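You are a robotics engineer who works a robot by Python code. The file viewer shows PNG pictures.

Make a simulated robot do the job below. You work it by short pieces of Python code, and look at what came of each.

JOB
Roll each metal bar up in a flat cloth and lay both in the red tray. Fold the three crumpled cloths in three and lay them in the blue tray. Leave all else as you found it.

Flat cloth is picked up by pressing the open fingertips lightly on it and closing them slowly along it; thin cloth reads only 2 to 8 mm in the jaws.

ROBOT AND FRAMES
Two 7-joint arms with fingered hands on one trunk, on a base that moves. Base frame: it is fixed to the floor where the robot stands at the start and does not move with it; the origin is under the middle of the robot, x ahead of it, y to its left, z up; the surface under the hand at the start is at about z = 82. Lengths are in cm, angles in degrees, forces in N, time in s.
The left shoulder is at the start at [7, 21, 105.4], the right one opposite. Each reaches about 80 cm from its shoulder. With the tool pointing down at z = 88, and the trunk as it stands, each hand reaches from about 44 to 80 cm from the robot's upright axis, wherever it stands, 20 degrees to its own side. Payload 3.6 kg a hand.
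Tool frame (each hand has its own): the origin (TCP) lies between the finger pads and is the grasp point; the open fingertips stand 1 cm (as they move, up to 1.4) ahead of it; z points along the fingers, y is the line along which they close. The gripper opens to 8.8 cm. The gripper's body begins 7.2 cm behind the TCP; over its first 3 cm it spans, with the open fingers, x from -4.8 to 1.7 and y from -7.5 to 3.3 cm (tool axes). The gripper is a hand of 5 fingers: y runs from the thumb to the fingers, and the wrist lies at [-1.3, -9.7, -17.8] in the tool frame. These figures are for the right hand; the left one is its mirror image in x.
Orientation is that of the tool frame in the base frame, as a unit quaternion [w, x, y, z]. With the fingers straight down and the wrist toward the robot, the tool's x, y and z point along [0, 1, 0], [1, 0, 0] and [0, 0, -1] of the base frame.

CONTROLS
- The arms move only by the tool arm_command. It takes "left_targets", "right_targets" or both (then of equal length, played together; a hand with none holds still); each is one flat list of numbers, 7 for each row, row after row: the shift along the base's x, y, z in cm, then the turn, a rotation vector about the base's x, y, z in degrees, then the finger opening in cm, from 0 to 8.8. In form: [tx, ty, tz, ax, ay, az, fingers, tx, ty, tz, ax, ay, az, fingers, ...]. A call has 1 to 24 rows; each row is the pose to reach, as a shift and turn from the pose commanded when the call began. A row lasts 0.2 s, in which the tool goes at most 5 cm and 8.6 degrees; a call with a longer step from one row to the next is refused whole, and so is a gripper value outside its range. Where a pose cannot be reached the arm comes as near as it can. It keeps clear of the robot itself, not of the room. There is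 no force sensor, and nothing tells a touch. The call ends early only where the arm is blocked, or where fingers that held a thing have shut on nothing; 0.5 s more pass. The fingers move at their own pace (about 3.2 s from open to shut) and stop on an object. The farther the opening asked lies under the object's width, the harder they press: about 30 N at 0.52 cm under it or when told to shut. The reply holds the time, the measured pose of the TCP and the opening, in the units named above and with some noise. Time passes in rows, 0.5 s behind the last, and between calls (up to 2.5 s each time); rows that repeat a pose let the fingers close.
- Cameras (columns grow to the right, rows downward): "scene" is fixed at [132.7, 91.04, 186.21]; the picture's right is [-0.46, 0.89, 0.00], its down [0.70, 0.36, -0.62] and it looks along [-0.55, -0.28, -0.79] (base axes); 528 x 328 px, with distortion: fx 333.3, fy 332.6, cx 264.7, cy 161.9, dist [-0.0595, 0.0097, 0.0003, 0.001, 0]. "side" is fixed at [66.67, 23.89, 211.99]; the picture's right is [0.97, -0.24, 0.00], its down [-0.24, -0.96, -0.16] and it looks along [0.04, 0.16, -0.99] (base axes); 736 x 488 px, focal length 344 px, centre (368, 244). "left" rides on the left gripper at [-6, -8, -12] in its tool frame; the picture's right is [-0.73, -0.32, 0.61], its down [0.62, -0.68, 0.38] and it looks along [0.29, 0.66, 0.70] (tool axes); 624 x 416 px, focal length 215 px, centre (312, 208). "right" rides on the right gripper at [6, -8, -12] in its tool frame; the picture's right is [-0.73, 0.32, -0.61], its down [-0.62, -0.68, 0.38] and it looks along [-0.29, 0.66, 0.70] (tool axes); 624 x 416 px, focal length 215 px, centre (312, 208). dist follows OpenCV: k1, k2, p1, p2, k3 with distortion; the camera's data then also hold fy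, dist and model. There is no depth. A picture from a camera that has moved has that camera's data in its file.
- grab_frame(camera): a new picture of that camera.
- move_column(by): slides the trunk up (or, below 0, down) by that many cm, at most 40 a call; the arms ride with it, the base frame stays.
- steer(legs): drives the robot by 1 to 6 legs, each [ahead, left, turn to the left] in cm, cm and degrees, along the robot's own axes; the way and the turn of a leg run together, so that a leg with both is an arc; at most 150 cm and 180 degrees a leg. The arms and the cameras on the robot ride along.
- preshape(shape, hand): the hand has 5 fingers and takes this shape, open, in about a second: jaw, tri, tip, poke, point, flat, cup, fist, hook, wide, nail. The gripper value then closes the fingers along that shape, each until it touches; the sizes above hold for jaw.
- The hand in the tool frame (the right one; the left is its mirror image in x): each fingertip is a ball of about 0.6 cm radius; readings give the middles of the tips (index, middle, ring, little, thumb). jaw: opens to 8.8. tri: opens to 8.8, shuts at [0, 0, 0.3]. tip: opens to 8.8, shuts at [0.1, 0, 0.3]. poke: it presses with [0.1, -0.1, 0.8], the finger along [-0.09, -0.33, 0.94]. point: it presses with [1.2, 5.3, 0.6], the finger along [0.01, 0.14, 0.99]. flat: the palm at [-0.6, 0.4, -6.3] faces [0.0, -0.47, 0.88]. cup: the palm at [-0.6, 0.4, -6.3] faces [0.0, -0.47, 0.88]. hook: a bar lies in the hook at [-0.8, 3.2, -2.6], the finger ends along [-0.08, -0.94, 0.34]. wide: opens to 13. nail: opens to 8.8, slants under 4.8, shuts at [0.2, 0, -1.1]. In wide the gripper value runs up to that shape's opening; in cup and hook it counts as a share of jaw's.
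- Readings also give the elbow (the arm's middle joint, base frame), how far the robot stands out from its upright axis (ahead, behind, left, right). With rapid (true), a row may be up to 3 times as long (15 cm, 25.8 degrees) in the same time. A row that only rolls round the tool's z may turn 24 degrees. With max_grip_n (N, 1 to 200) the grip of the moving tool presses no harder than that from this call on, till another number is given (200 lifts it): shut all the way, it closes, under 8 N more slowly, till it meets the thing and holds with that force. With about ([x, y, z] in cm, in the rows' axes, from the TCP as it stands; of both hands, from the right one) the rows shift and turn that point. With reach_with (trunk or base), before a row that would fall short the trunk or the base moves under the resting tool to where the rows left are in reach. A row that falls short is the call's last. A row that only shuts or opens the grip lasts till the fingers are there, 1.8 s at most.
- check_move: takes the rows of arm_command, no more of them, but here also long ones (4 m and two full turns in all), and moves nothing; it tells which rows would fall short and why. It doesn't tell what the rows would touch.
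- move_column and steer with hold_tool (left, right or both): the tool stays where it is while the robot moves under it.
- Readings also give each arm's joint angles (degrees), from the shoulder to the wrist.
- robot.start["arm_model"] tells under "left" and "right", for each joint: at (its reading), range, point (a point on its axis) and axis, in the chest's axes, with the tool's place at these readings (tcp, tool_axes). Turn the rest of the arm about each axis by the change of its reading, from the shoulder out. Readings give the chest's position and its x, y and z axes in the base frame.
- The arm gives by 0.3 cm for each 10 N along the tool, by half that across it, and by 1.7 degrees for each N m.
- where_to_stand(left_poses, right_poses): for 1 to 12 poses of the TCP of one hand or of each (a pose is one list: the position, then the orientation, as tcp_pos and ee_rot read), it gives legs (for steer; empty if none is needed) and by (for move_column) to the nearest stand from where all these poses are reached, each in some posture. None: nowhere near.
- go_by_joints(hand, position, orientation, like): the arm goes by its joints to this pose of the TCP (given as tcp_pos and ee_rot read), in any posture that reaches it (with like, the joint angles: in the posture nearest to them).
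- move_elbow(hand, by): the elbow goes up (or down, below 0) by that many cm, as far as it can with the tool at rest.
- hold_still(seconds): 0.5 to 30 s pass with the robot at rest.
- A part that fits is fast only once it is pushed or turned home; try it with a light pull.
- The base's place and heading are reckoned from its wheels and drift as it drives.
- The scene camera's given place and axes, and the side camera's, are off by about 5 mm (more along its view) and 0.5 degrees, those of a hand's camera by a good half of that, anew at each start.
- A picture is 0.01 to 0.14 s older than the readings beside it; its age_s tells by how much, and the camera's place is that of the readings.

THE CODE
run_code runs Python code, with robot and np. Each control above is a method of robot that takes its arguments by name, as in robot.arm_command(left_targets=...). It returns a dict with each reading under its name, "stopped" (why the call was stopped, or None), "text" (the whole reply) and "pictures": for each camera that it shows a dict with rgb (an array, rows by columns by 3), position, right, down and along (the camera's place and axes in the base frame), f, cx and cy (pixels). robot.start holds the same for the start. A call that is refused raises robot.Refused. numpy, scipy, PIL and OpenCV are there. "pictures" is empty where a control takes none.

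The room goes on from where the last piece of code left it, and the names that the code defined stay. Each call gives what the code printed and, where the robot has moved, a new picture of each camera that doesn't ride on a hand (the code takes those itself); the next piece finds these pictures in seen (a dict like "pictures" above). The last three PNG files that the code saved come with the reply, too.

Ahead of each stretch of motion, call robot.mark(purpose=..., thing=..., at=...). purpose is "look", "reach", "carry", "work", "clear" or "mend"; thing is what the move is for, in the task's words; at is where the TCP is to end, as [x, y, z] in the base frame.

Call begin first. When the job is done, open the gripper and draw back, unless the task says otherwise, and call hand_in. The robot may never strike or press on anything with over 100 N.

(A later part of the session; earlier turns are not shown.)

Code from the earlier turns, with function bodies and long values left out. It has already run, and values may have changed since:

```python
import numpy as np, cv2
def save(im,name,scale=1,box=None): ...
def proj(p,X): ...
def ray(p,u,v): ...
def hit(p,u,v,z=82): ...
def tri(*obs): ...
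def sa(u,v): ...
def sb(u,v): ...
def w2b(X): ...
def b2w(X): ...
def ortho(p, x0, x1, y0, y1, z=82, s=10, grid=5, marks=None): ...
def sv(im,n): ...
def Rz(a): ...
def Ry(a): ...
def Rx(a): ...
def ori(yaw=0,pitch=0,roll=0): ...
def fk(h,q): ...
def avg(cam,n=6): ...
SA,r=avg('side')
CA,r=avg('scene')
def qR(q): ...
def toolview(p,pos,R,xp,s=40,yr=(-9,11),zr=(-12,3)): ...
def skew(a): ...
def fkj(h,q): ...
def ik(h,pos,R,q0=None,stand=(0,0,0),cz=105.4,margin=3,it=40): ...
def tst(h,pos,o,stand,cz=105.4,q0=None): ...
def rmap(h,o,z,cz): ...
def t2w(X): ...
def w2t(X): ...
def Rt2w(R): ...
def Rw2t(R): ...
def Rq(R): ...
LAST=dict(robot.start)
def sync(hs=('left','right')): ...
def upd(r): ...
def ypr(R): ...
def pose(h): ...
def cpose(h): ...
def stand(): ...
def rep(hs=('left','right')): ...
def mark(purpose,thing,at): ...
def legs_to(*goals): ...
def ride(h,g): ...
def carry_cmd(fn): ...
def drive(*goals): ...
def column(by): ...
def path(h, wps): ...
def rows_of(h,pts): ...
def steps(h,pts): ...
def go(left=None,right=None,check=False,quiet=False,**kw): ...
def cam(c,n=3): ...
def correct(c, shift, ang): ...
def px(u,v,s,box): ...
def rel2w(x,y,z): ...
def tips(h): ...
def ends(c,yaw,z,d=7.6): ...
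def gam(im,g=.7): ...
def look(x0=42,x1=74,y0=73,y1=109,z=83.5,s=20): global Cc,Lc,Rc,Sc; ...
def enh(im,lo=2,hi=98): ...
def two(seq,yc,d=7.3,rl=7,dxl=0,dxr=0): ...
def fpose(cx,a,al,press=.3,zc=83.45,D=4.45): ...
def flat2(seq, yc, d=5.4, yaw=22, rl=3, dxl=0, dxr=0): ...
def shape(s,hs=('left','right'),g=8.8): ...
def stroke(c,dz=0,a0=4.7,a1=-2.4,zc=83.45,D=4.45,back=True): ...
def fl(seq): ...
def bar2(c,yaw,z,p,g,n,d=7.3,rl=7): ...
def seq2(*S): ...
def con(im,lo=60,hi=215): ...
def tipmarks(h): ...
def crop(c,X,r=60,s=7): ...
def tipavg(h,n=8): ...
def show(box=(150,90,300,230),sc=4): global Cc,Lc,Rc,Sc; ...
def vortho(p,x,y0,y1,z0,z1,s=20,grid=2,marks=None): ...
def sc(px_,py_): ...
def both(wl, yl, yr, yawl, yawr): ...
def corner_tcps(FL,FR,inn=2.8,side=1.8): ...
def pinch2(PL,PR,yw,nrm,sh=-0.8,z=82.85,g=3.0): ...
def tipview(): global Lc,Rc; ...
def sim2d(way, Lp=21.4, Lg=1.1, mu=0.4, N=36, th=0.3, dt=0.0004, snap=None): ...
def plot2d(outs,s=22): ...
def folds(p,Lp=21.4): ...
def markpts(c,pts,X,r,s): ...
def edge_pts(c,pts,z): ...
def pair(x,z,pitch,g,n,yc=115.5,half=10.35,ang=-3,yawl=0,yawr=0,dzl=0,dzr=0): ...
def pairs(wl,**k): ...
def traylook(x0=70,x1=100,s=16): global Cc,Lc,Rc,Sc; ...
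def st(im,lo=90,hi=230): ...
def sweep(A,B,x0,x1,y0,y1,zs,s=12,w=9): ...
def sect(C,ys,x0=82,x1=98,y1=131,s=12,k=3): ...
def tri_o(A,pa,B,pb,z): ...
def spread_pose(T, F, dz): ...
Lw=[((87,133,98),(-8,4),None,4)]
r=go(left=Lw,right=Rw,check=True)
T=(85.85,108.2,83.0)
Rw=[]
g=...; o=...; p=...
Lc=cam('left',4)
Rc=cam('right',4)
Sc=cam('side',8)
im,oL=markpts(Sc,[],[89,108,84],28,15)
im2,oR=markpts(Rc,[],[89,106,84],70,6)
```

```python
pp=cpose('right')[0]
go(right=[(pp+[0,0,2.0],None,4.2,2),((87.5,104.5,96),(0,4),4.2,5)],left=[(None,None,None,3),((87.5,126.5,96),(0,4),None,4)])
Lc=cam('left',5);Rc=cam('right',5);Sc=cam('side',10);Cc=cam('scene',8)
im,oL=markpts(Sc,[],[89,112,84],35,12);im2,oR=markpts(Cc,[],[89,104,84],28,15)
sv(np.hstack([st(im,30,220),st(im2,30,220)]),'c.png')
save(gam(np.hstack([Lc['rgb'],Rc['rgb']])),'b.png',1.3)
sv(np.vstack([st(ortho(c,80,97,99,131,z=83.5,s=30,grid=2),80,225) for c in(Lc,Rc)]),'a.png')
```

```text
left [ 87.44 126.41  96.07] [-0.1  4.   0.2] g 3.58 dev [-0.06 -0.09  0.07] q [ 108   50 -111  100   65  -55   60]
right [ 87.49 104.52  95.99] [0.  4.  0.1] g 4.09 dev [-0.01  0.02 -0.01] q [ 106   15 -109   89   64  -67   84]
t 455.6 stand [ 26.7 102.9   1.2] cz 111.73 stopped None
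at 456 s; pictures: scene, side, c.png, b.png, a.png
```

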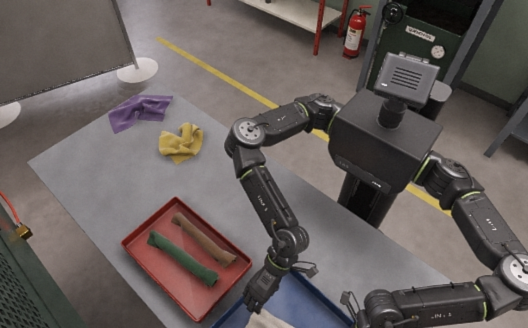

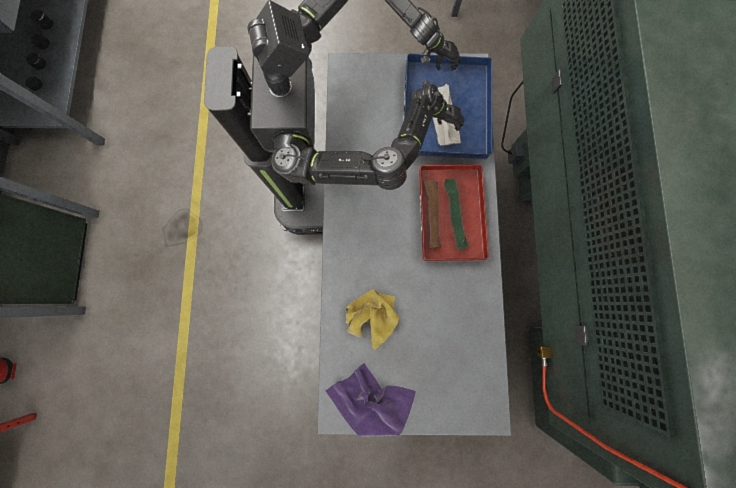

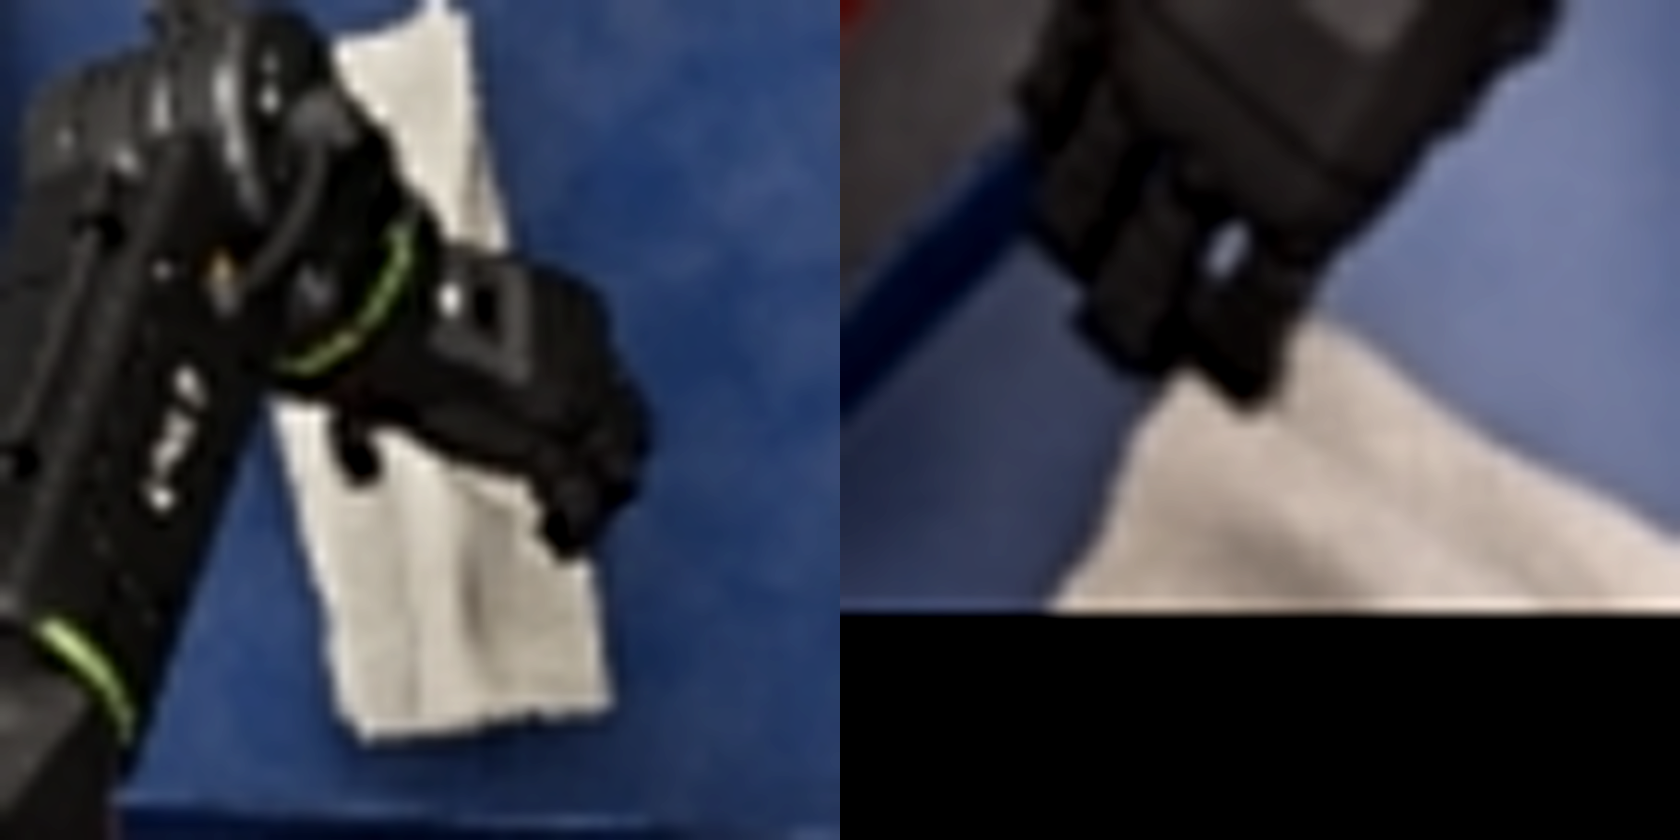

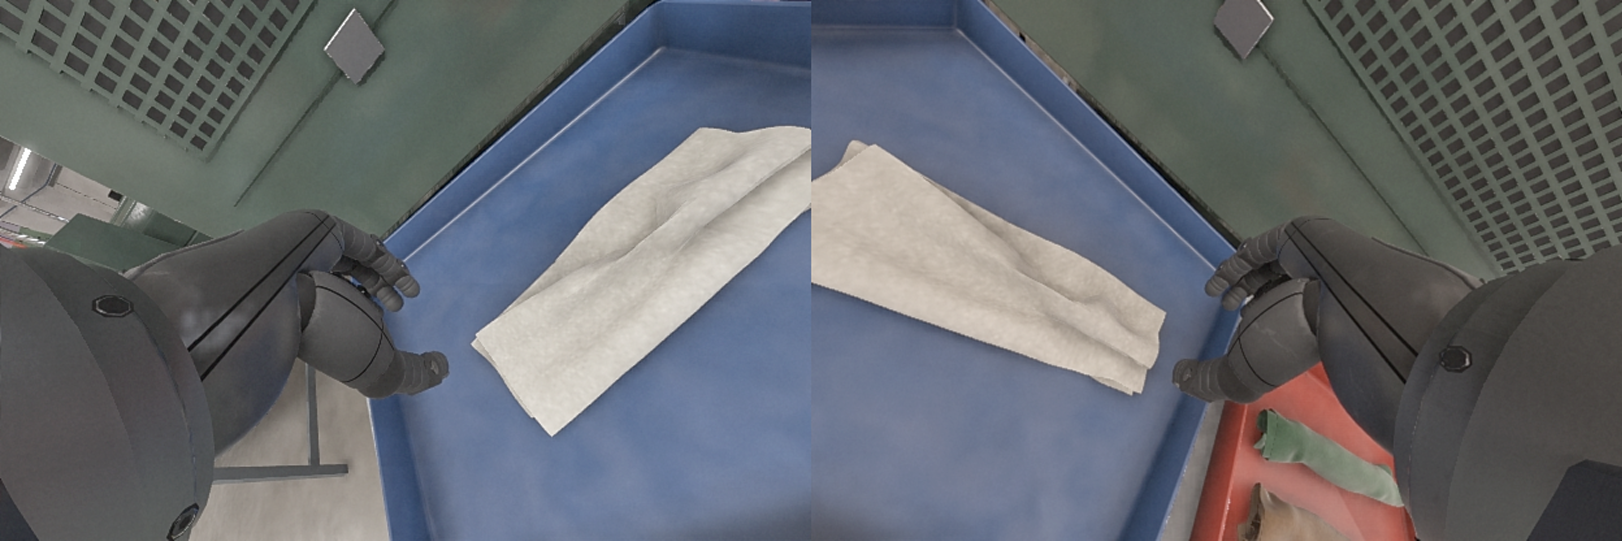

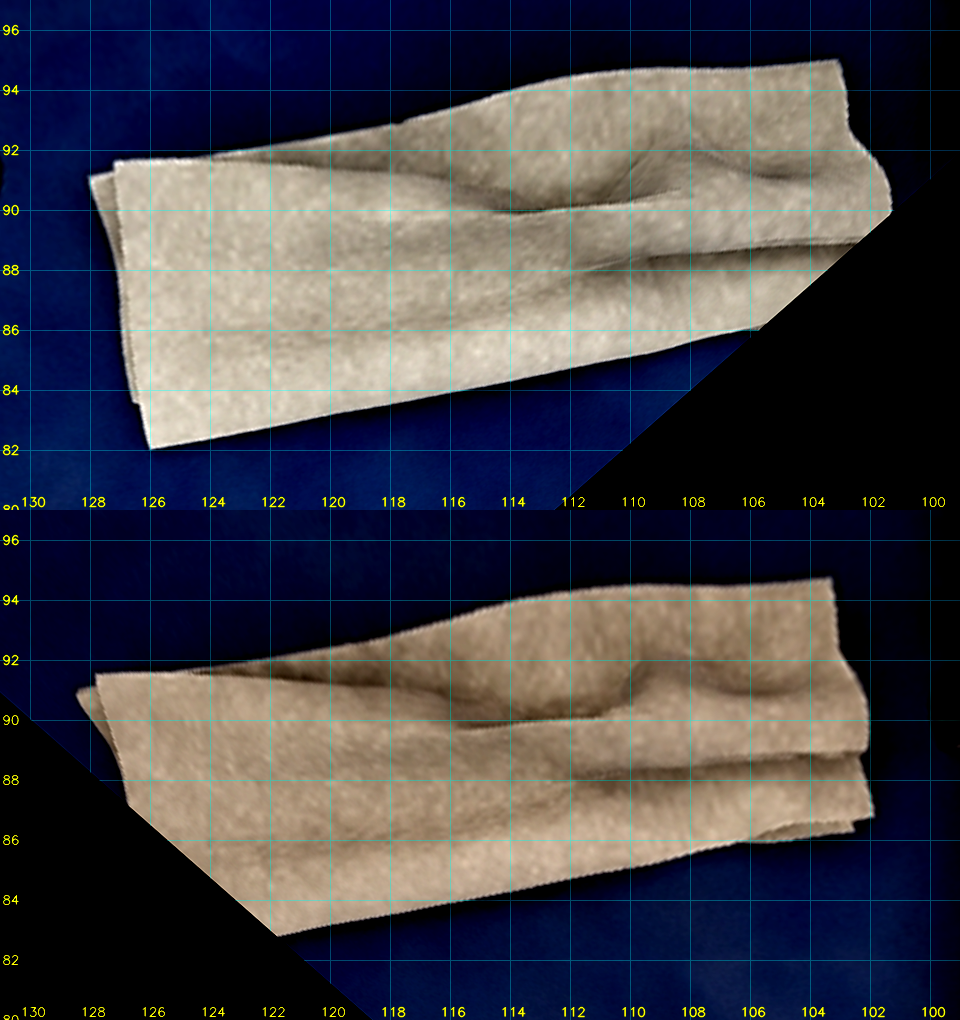

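```python
mark('mend','white cloth, square it in the tray',[90.3,124,83.5])
go(left=[((87.0,124.0,86),(10,2),4.0,4),((87.0,124.0,83.42),None,None,3),((90.3,124.3,83.42),(0,2),None,7),((90.3,124.3,86),None,None,2),((87.5,125.5,96),(0,4),None,4)])
Lc=cam('left',5);Rc=cam('right',5);Sc=cam('side',6)
save(gam(np.hstack([Lc['rgb'],Rc['rgb']])),'b.png',1.3)
sv(np.vstack([st(ortho(c,80,99,99,131,z=83.5,s=28,grid=2),80,225) for c in(Lc,Rc)]),'a.png')
sv(np.hstack([con(ortho(c,42,76,16,50,z=82.5,s=22,grid=2)) for c in(Sc,cam('scene',8))]),'c.png')
```

```text
left [ 87.41 125.37  96.01] [0.1 4.2 0.1] g 4.1 dev [-0.09 -0.13  0.01] q [ 109   48 -113  101   65  -55   62]
right [ 87.49 104.48  96.  ] [-0.1  3.9 -0. ] g 4.09 dev [-0.01 -0.02  0.  ] q [ 106   15 -109   89   64  -67   84]
t 460.2 stand [ 26.7 102.9   1.2] cz 111.7 stopped None
at 460 s; pictures: scene, side, b.png, a.png, c.png
```

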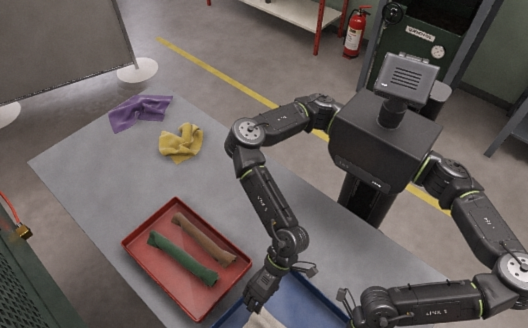

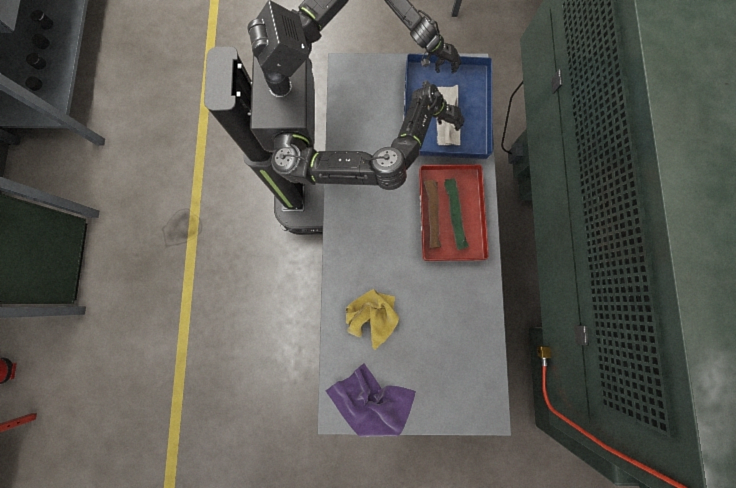

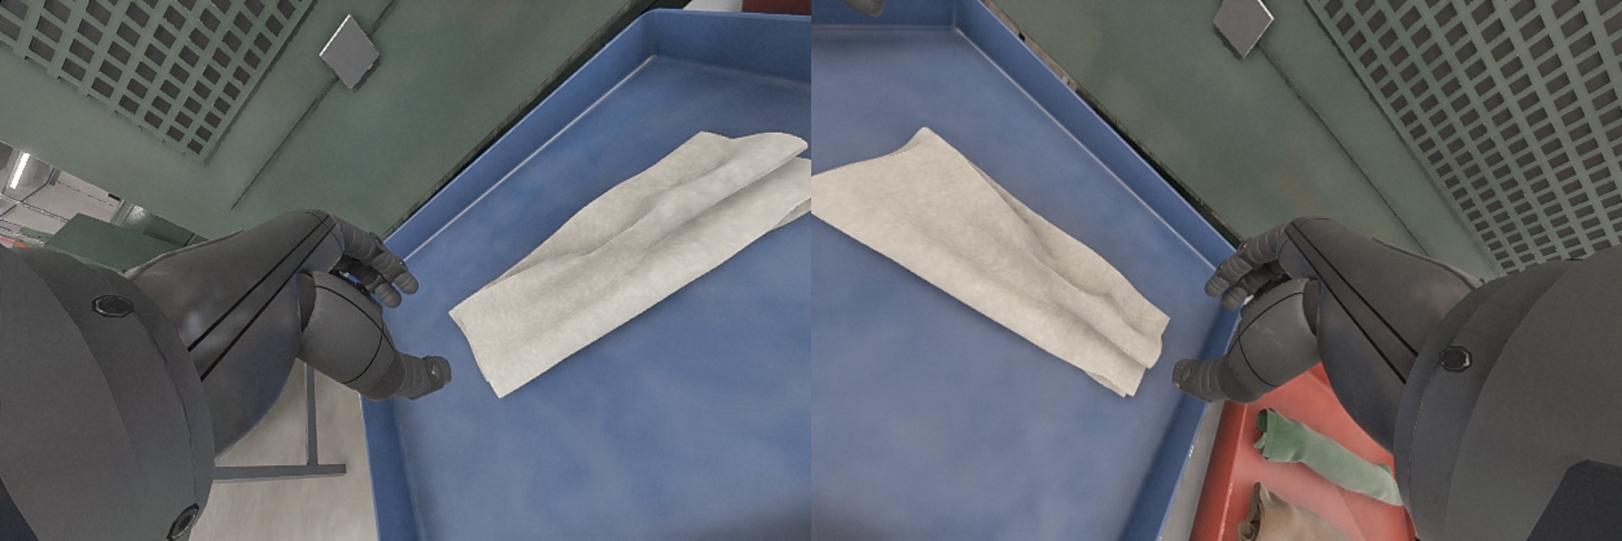

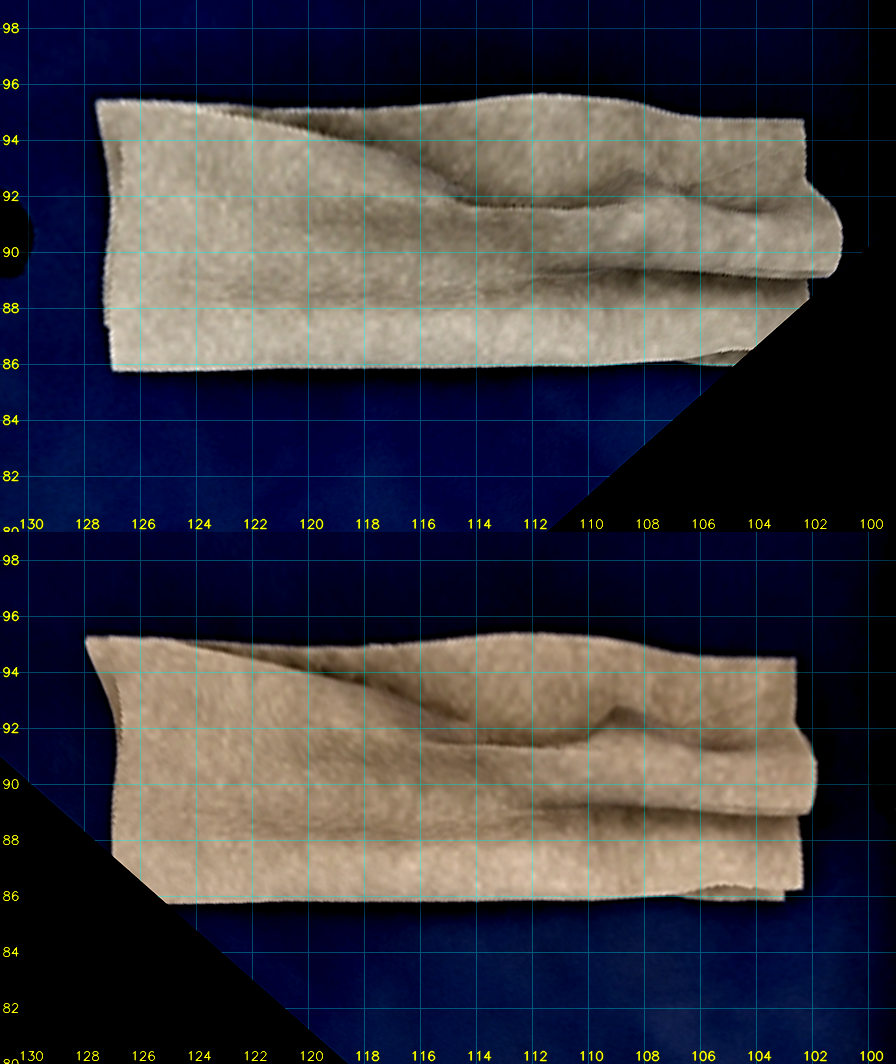

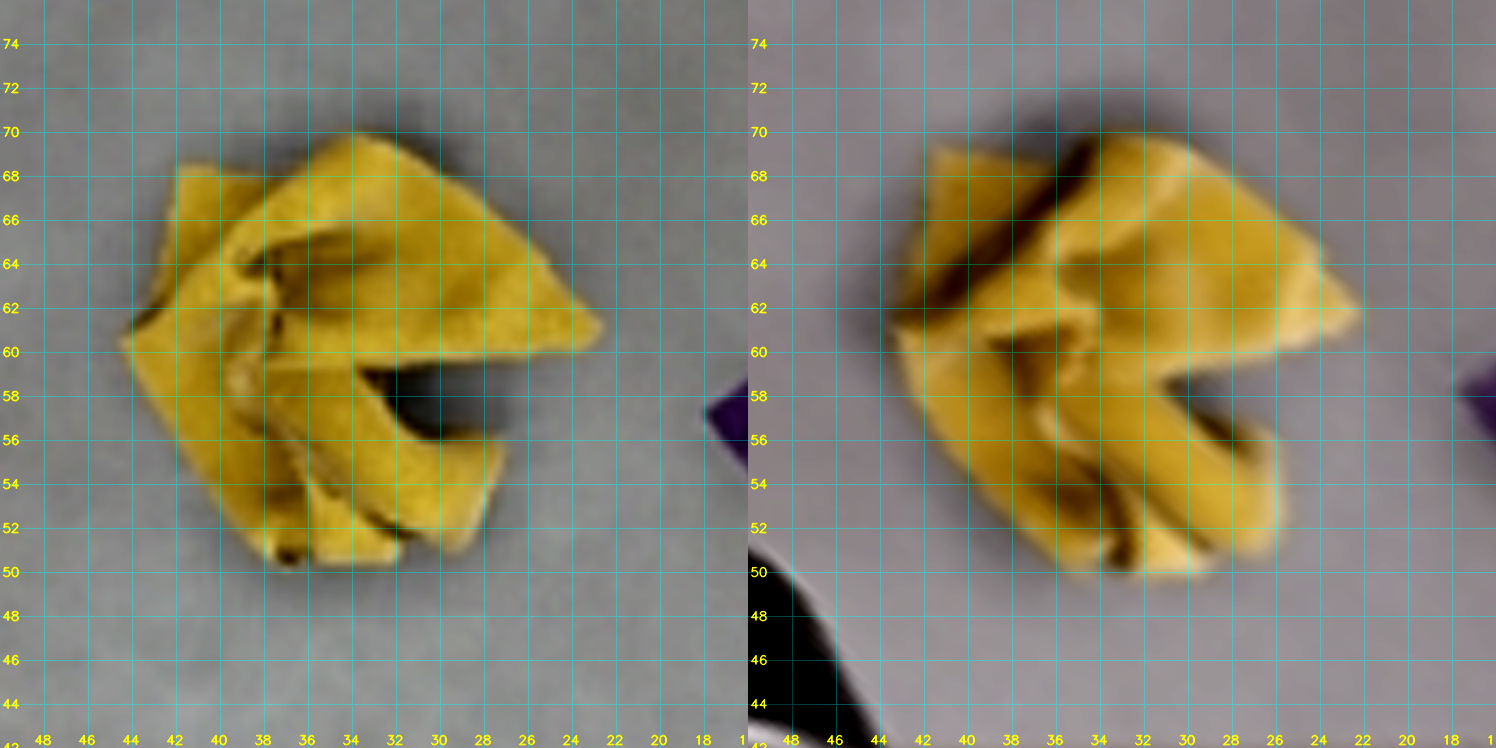

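```python
mark('reach','yellow crumpled cloth',[63,45,96])
drive((2,26,0));sync()
Lc=cam('left',4);Rc=cam('right',4);Sc=cam('side',6);Cc=cam('scene',6)
save(gam(np.hstack([Lc['rgb'],Rc['rgb']])),'b.png',1.3)
sv(np.hstack([con(ortho(c,42,80,4,50,z=82.3,s=17,grid=2)) for c in(Lc,Rc)]),'a.png')
```

```text
[[-25.5, -76.6, -1.2]]
left [63.66 44.33 96.14] [-1.6  4.1  0.2] g 4.1 dev [-0.1  -0.13  0.01] q [ 110   48 -113  100   65  -55   62]
right [63.08 23.44 96.06] [-1.8  3.9  0. ] g 4.09 dev [-0.01 -0.02 -0.  ] q [ 106   15 -109   89   64  -67   84]
t 464.4 stand [ 3.1 23.8 -0.4] cz 111.7 stopped None
at 464 s; pictures: scene, side, b.png, a.png
```

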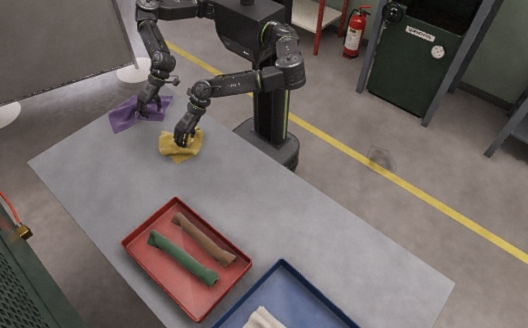

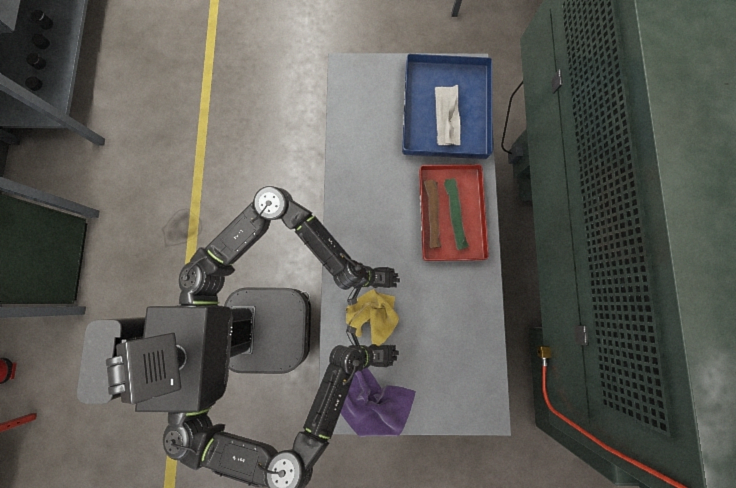

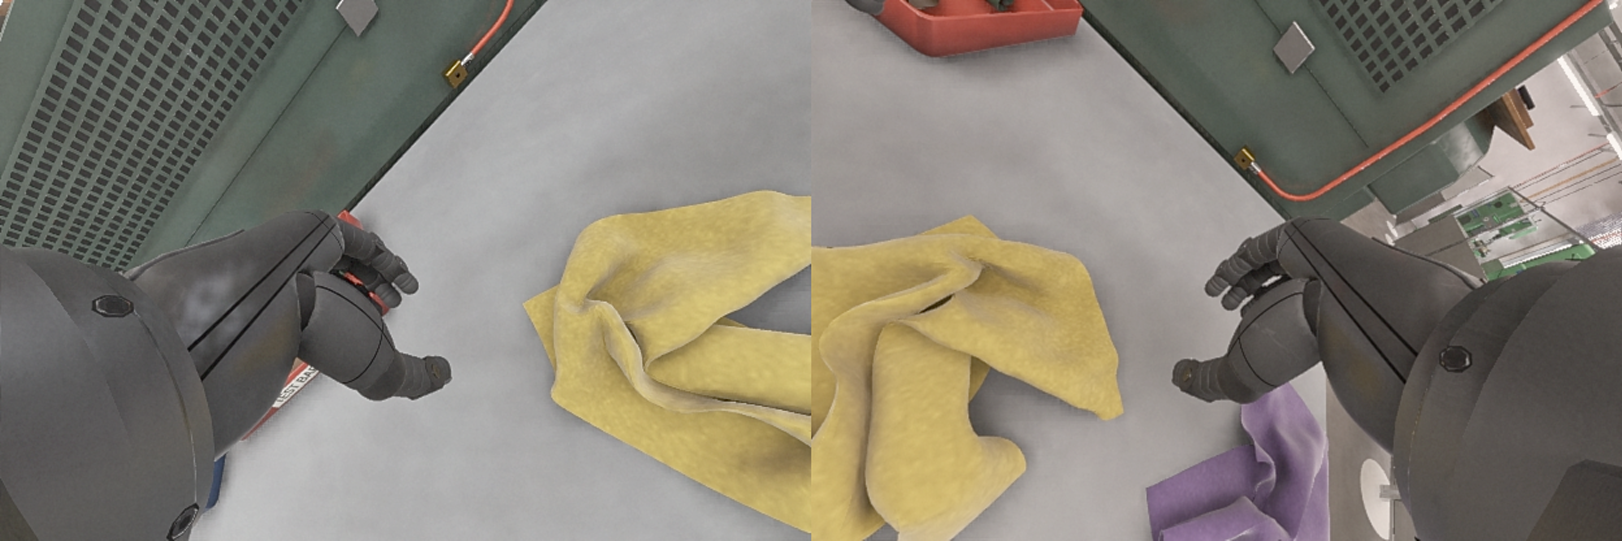

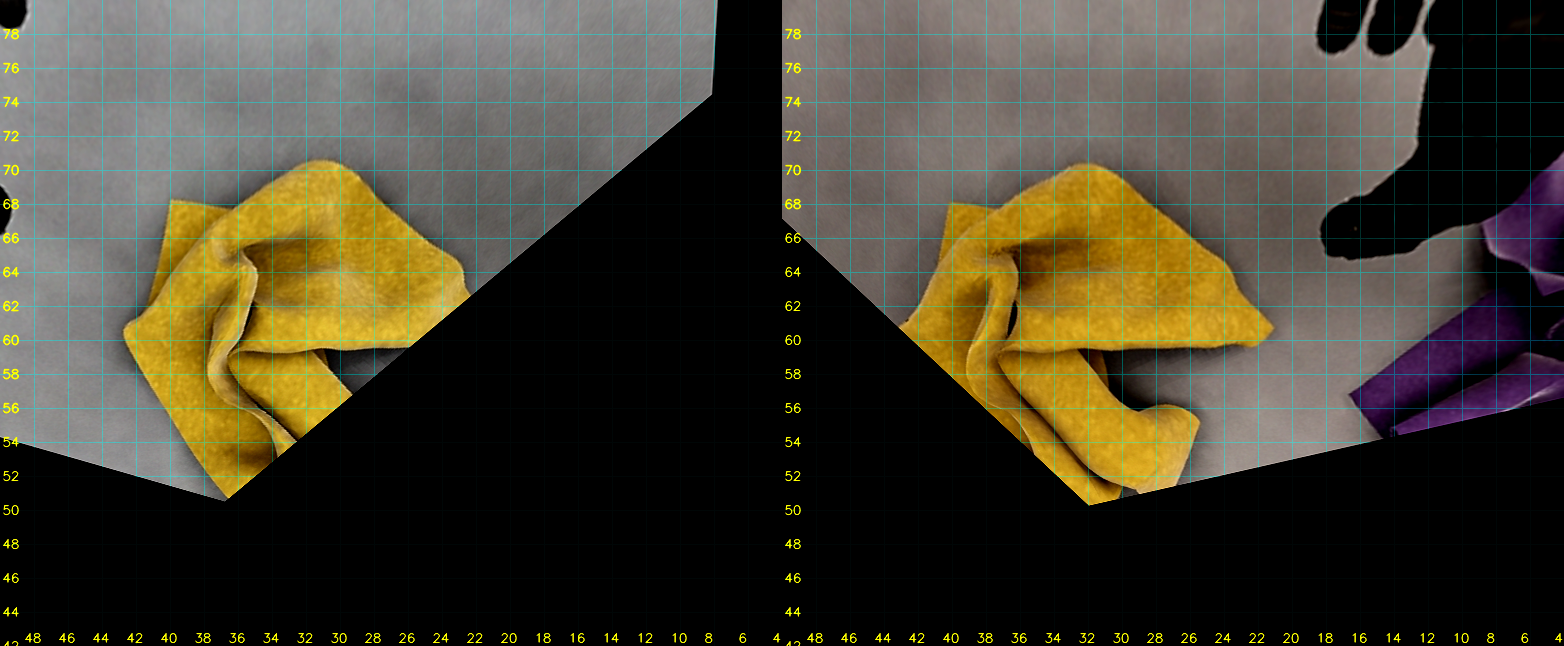

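```python
correct((63,30),(0.4,1.5),0)
Lc=cam('left',5);Rc=cam('right',5)
def yst(im):
    g=im.astype(float);return np.clip((g-np.array([60,50,20]))*255/np.array([170,160,150]),0,255).astype(np.uint8)
im,o1=markpts(Rc,[],[63,27,83],70,6);im2,o2=markpts(CA,[],[62,33,83],30,14)
sv(np.hstack([yst(im),con(im2)]),'a.png')
im,o1=markpts(Lc,[],[65,31,83],105,4);im2,o2=markpts(Rc,[],[61,35,83],105,4)
sv(np.hstack([yst(im),yst(im2)]),'b.png')
im2,o2=markpts(SA,[],[60,33,83],35,12);sv(con(im2),'c.png')
```

```text
at 464 s; pictures: a.png, b.png, c.png
```

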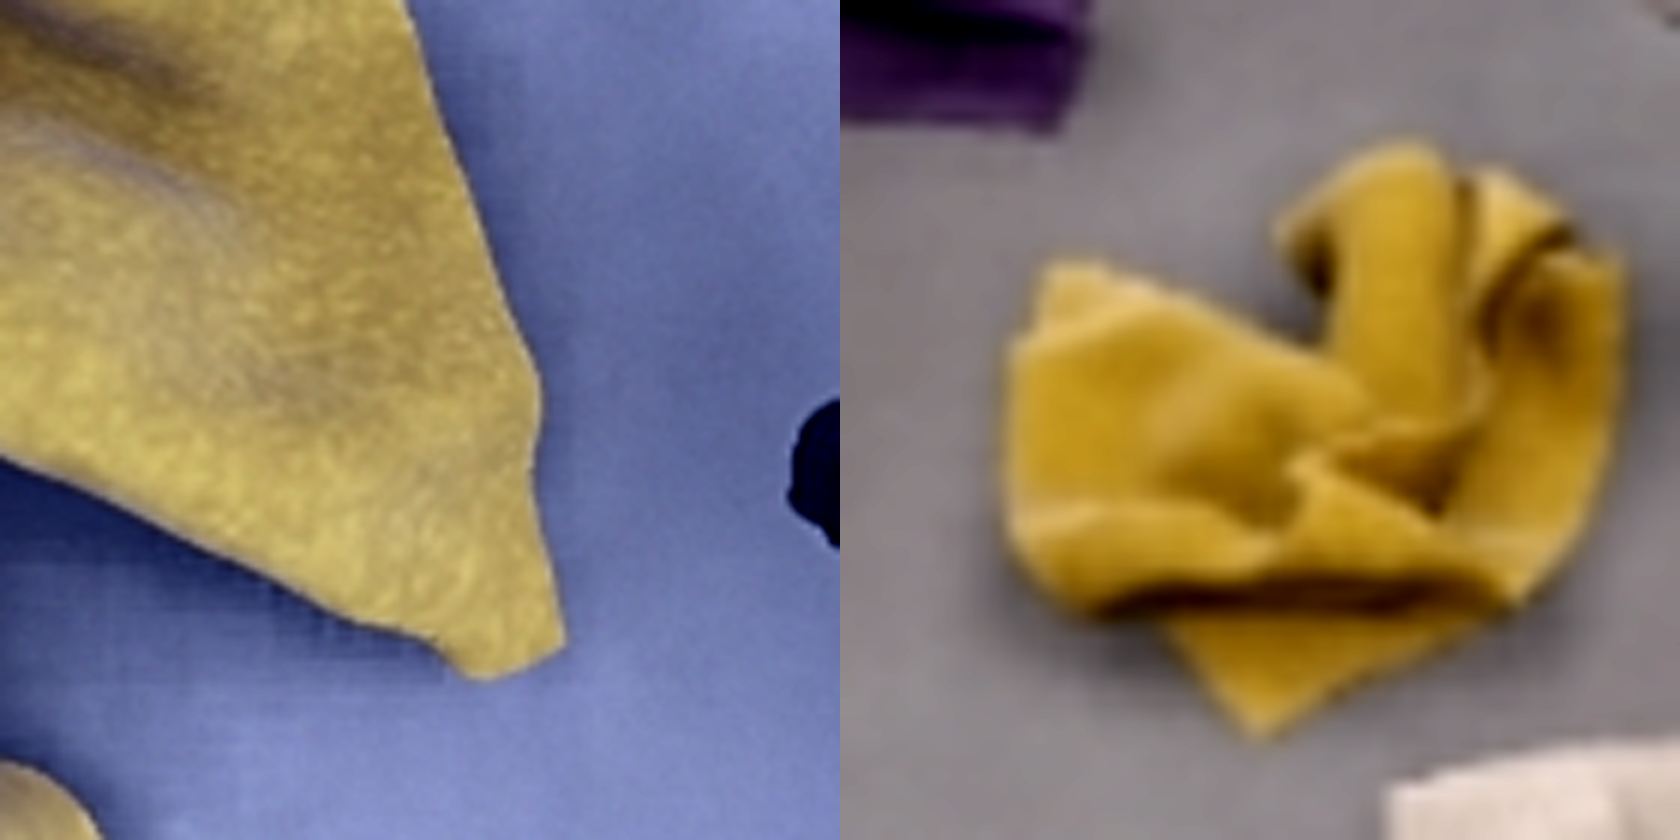

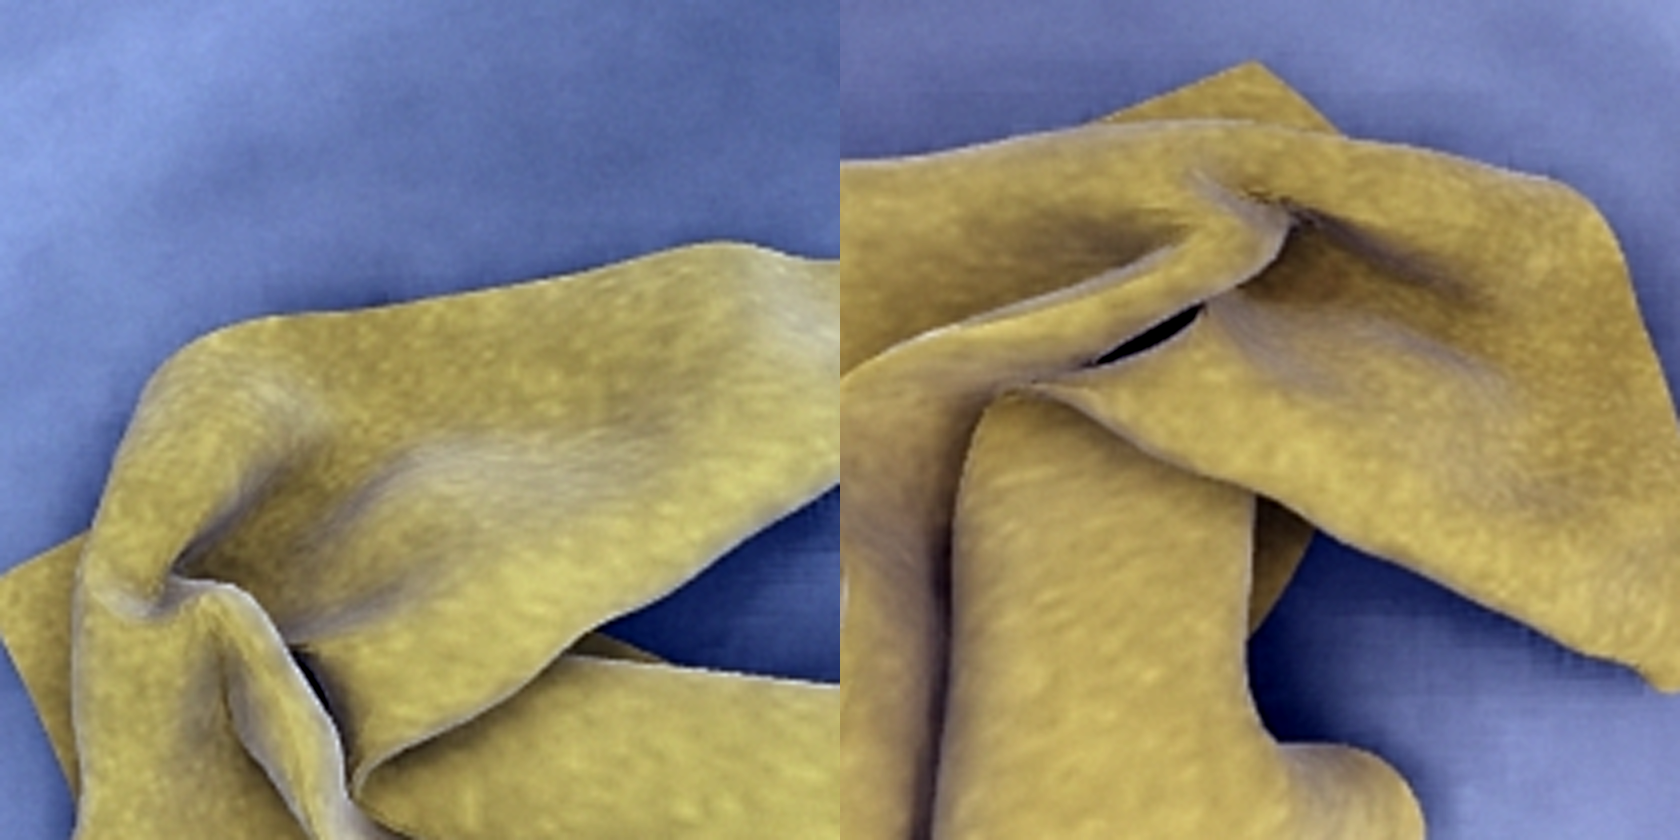

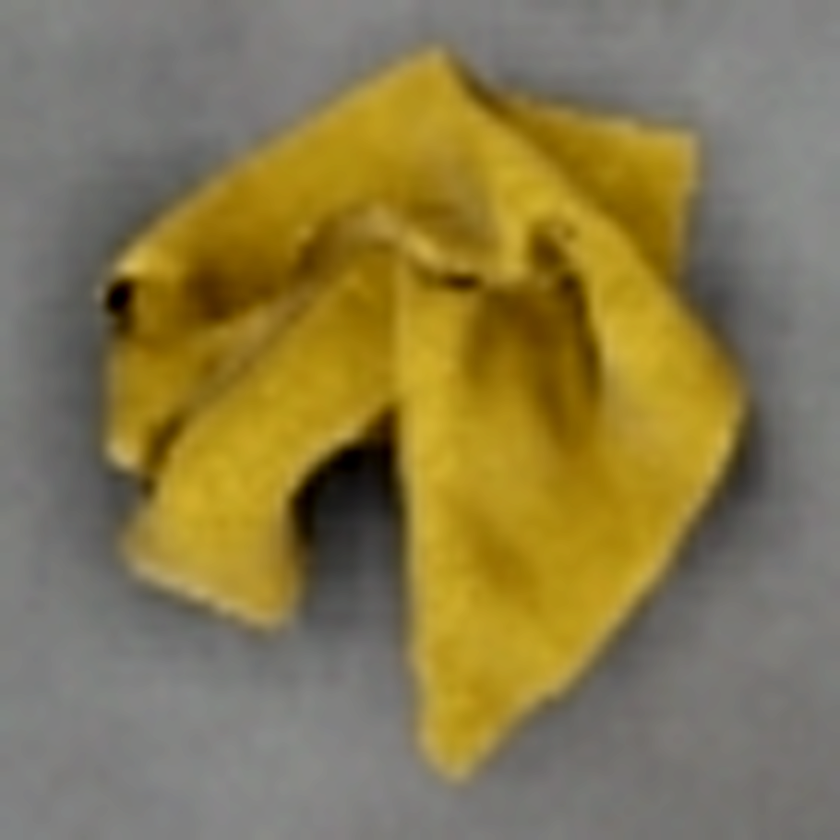

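```python
mark('reach','yellow crumpled cloth, two corners',[67,40.2,82.8])
Lw=[((67.2,40.4,87),(-12,0.8),3.0,5)];Rw=[((61.9,24.7,87),(3,2),3.8,5)]
r=go(left=Lw,right=Rw,check=True)
if 'every row is in reach' in r['text']:
    go(left=Lw,right=Rw)
    Lc=cam('left',4);Rc=cam('right',4)
    save(gam(np.hstack([Lc['rgb'],Rc['rgb']])),'b.png',1.3)
    sv(np.hstack([con(ortho(Lc,58,74,32,48,z=82.2,s=44,grid=2,marks=tipmarks('left'))),con(ortho(Rc,54,70,18,34,z=82.2,s=44,grid=2,marks=tipmarks('right')))]),'a.png')
```

```text
left rows 5 max step 2.2 cm 2.2 deg
right rows 5 max step 1.8 cm 1.0 deg
every row is in reach
left fingertips at the last pose, as now bent (base frame): [[77.6, 21.8, 86.6], [78.2, 23.0, 86.6], [78.8, 24.3, 86.9], [79.5, 25.3, 87.9], [73.0, 24.5, 86.6]]
right fingertips at the last pose, as now bent (base frame): [[69.3, 9.4, 86.8], [69.0, 8.0, 86.8], [68.8, 6.6, 87.0], [68.7, 5.3, 88.1], [63.8, 9.9, 86.7]]
left [67.3  40.63 86.92] [-11.9   0.8  -0.1] g 3.18 dev [ 0.1   0.23 -0.08] q [  97   36 -113   86   66  -43   53]
right [61.99 24.9  86.94] [2.9 1.8 0. ] g 3.88 dev [ 0.09  0.2  -0.06] q [  98   16 -114   91   56  -60   88]
t 466.1 stand [ 3.5 25.4 -0.4] cz 111.73 stopped None
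at 466 s; pictures: scene, side, b.png, a.png
```

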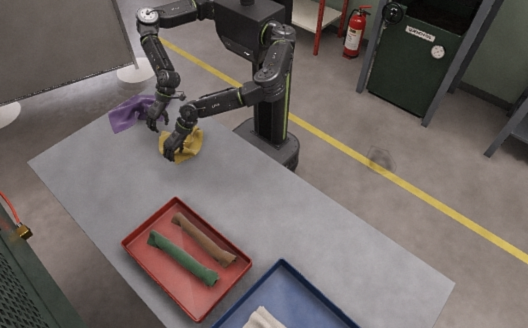

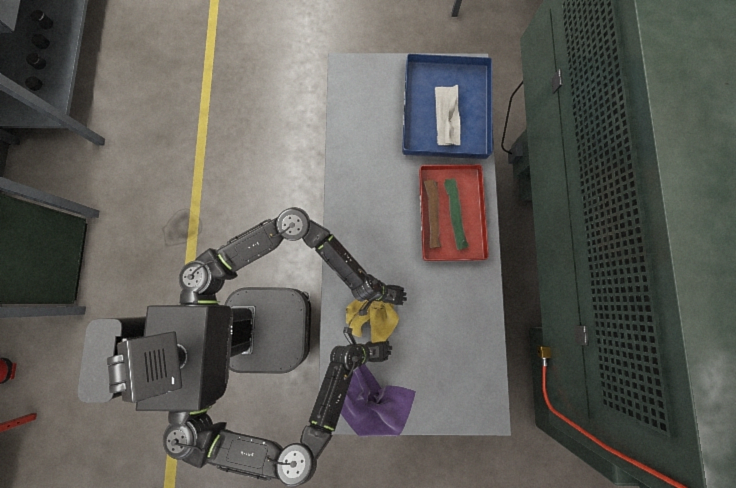

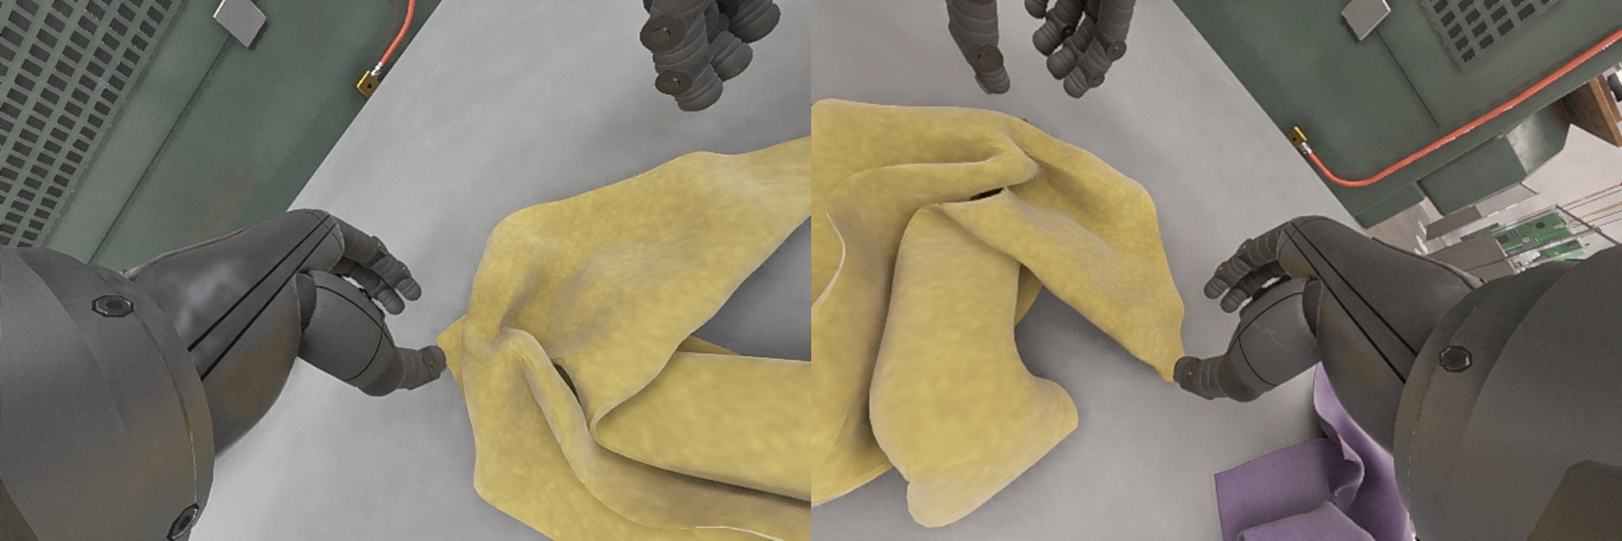

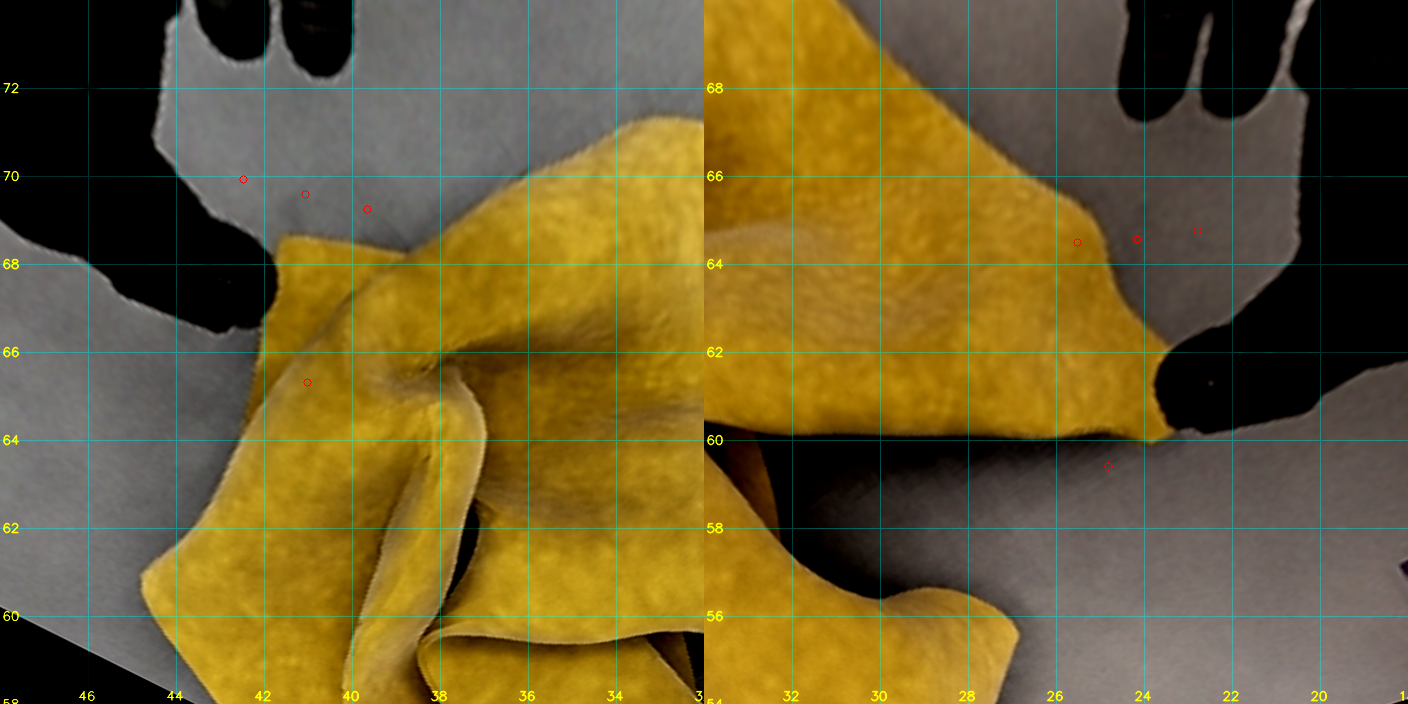

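```python
go(left=[((66.9,40.05,84),None,3.0,3),((66.9,40.05,82.8),None,None,2),((67.1,40.0,82.8),None,1.7,6),((67.1,40.0,82.85),(-12,1.2),0,6),(None,None,0,1)],
   right=[((62.2,24.7,84),(0,1.5),4.8,3),((62.2,24.7,82.8),None,None,2),((62.0,24.7,82.8),None,2.2,6),((61.8,24.7,82.85),None,0,6),(None,None,0,1)],max_grip_n=11)
print(LAST['left_fingertips'],LAST['right_fingertips']);tipview()
```

```text
left [67.16 40.23 82.95] [-11.9   1.   -0.1] g 0.66 dev [0.06 0.23 0.1 ] q [  93   35 -115   83   61  -40   57]
right [61.88 24.9  82.91] [-0.   1.6  0. ] g 1.04 dev [0.08 0.2  0.06] q [  93   14 -114   88   51  -61   92]
t 472.5 stand [ 3.5 25.4 -0.4] cz 111.61 stopped None
[[-0.49, 0.86, 0.3], [0.89, 0.92, 0.24], [2.34, 0.56, 0.01], [3.61, 0.7, -0.97], [-0.02, -0.21, 0.0]] [[0.55, 0.95, 0.27], [-0.86, 1.17, 0.32], [-2.33, 0.78, 0.0], [-3.62, 0.97, -1.04], [0.08, -0.28, 0.05]]
at 472 s; pictures: scene, side, d.png, b.png
```

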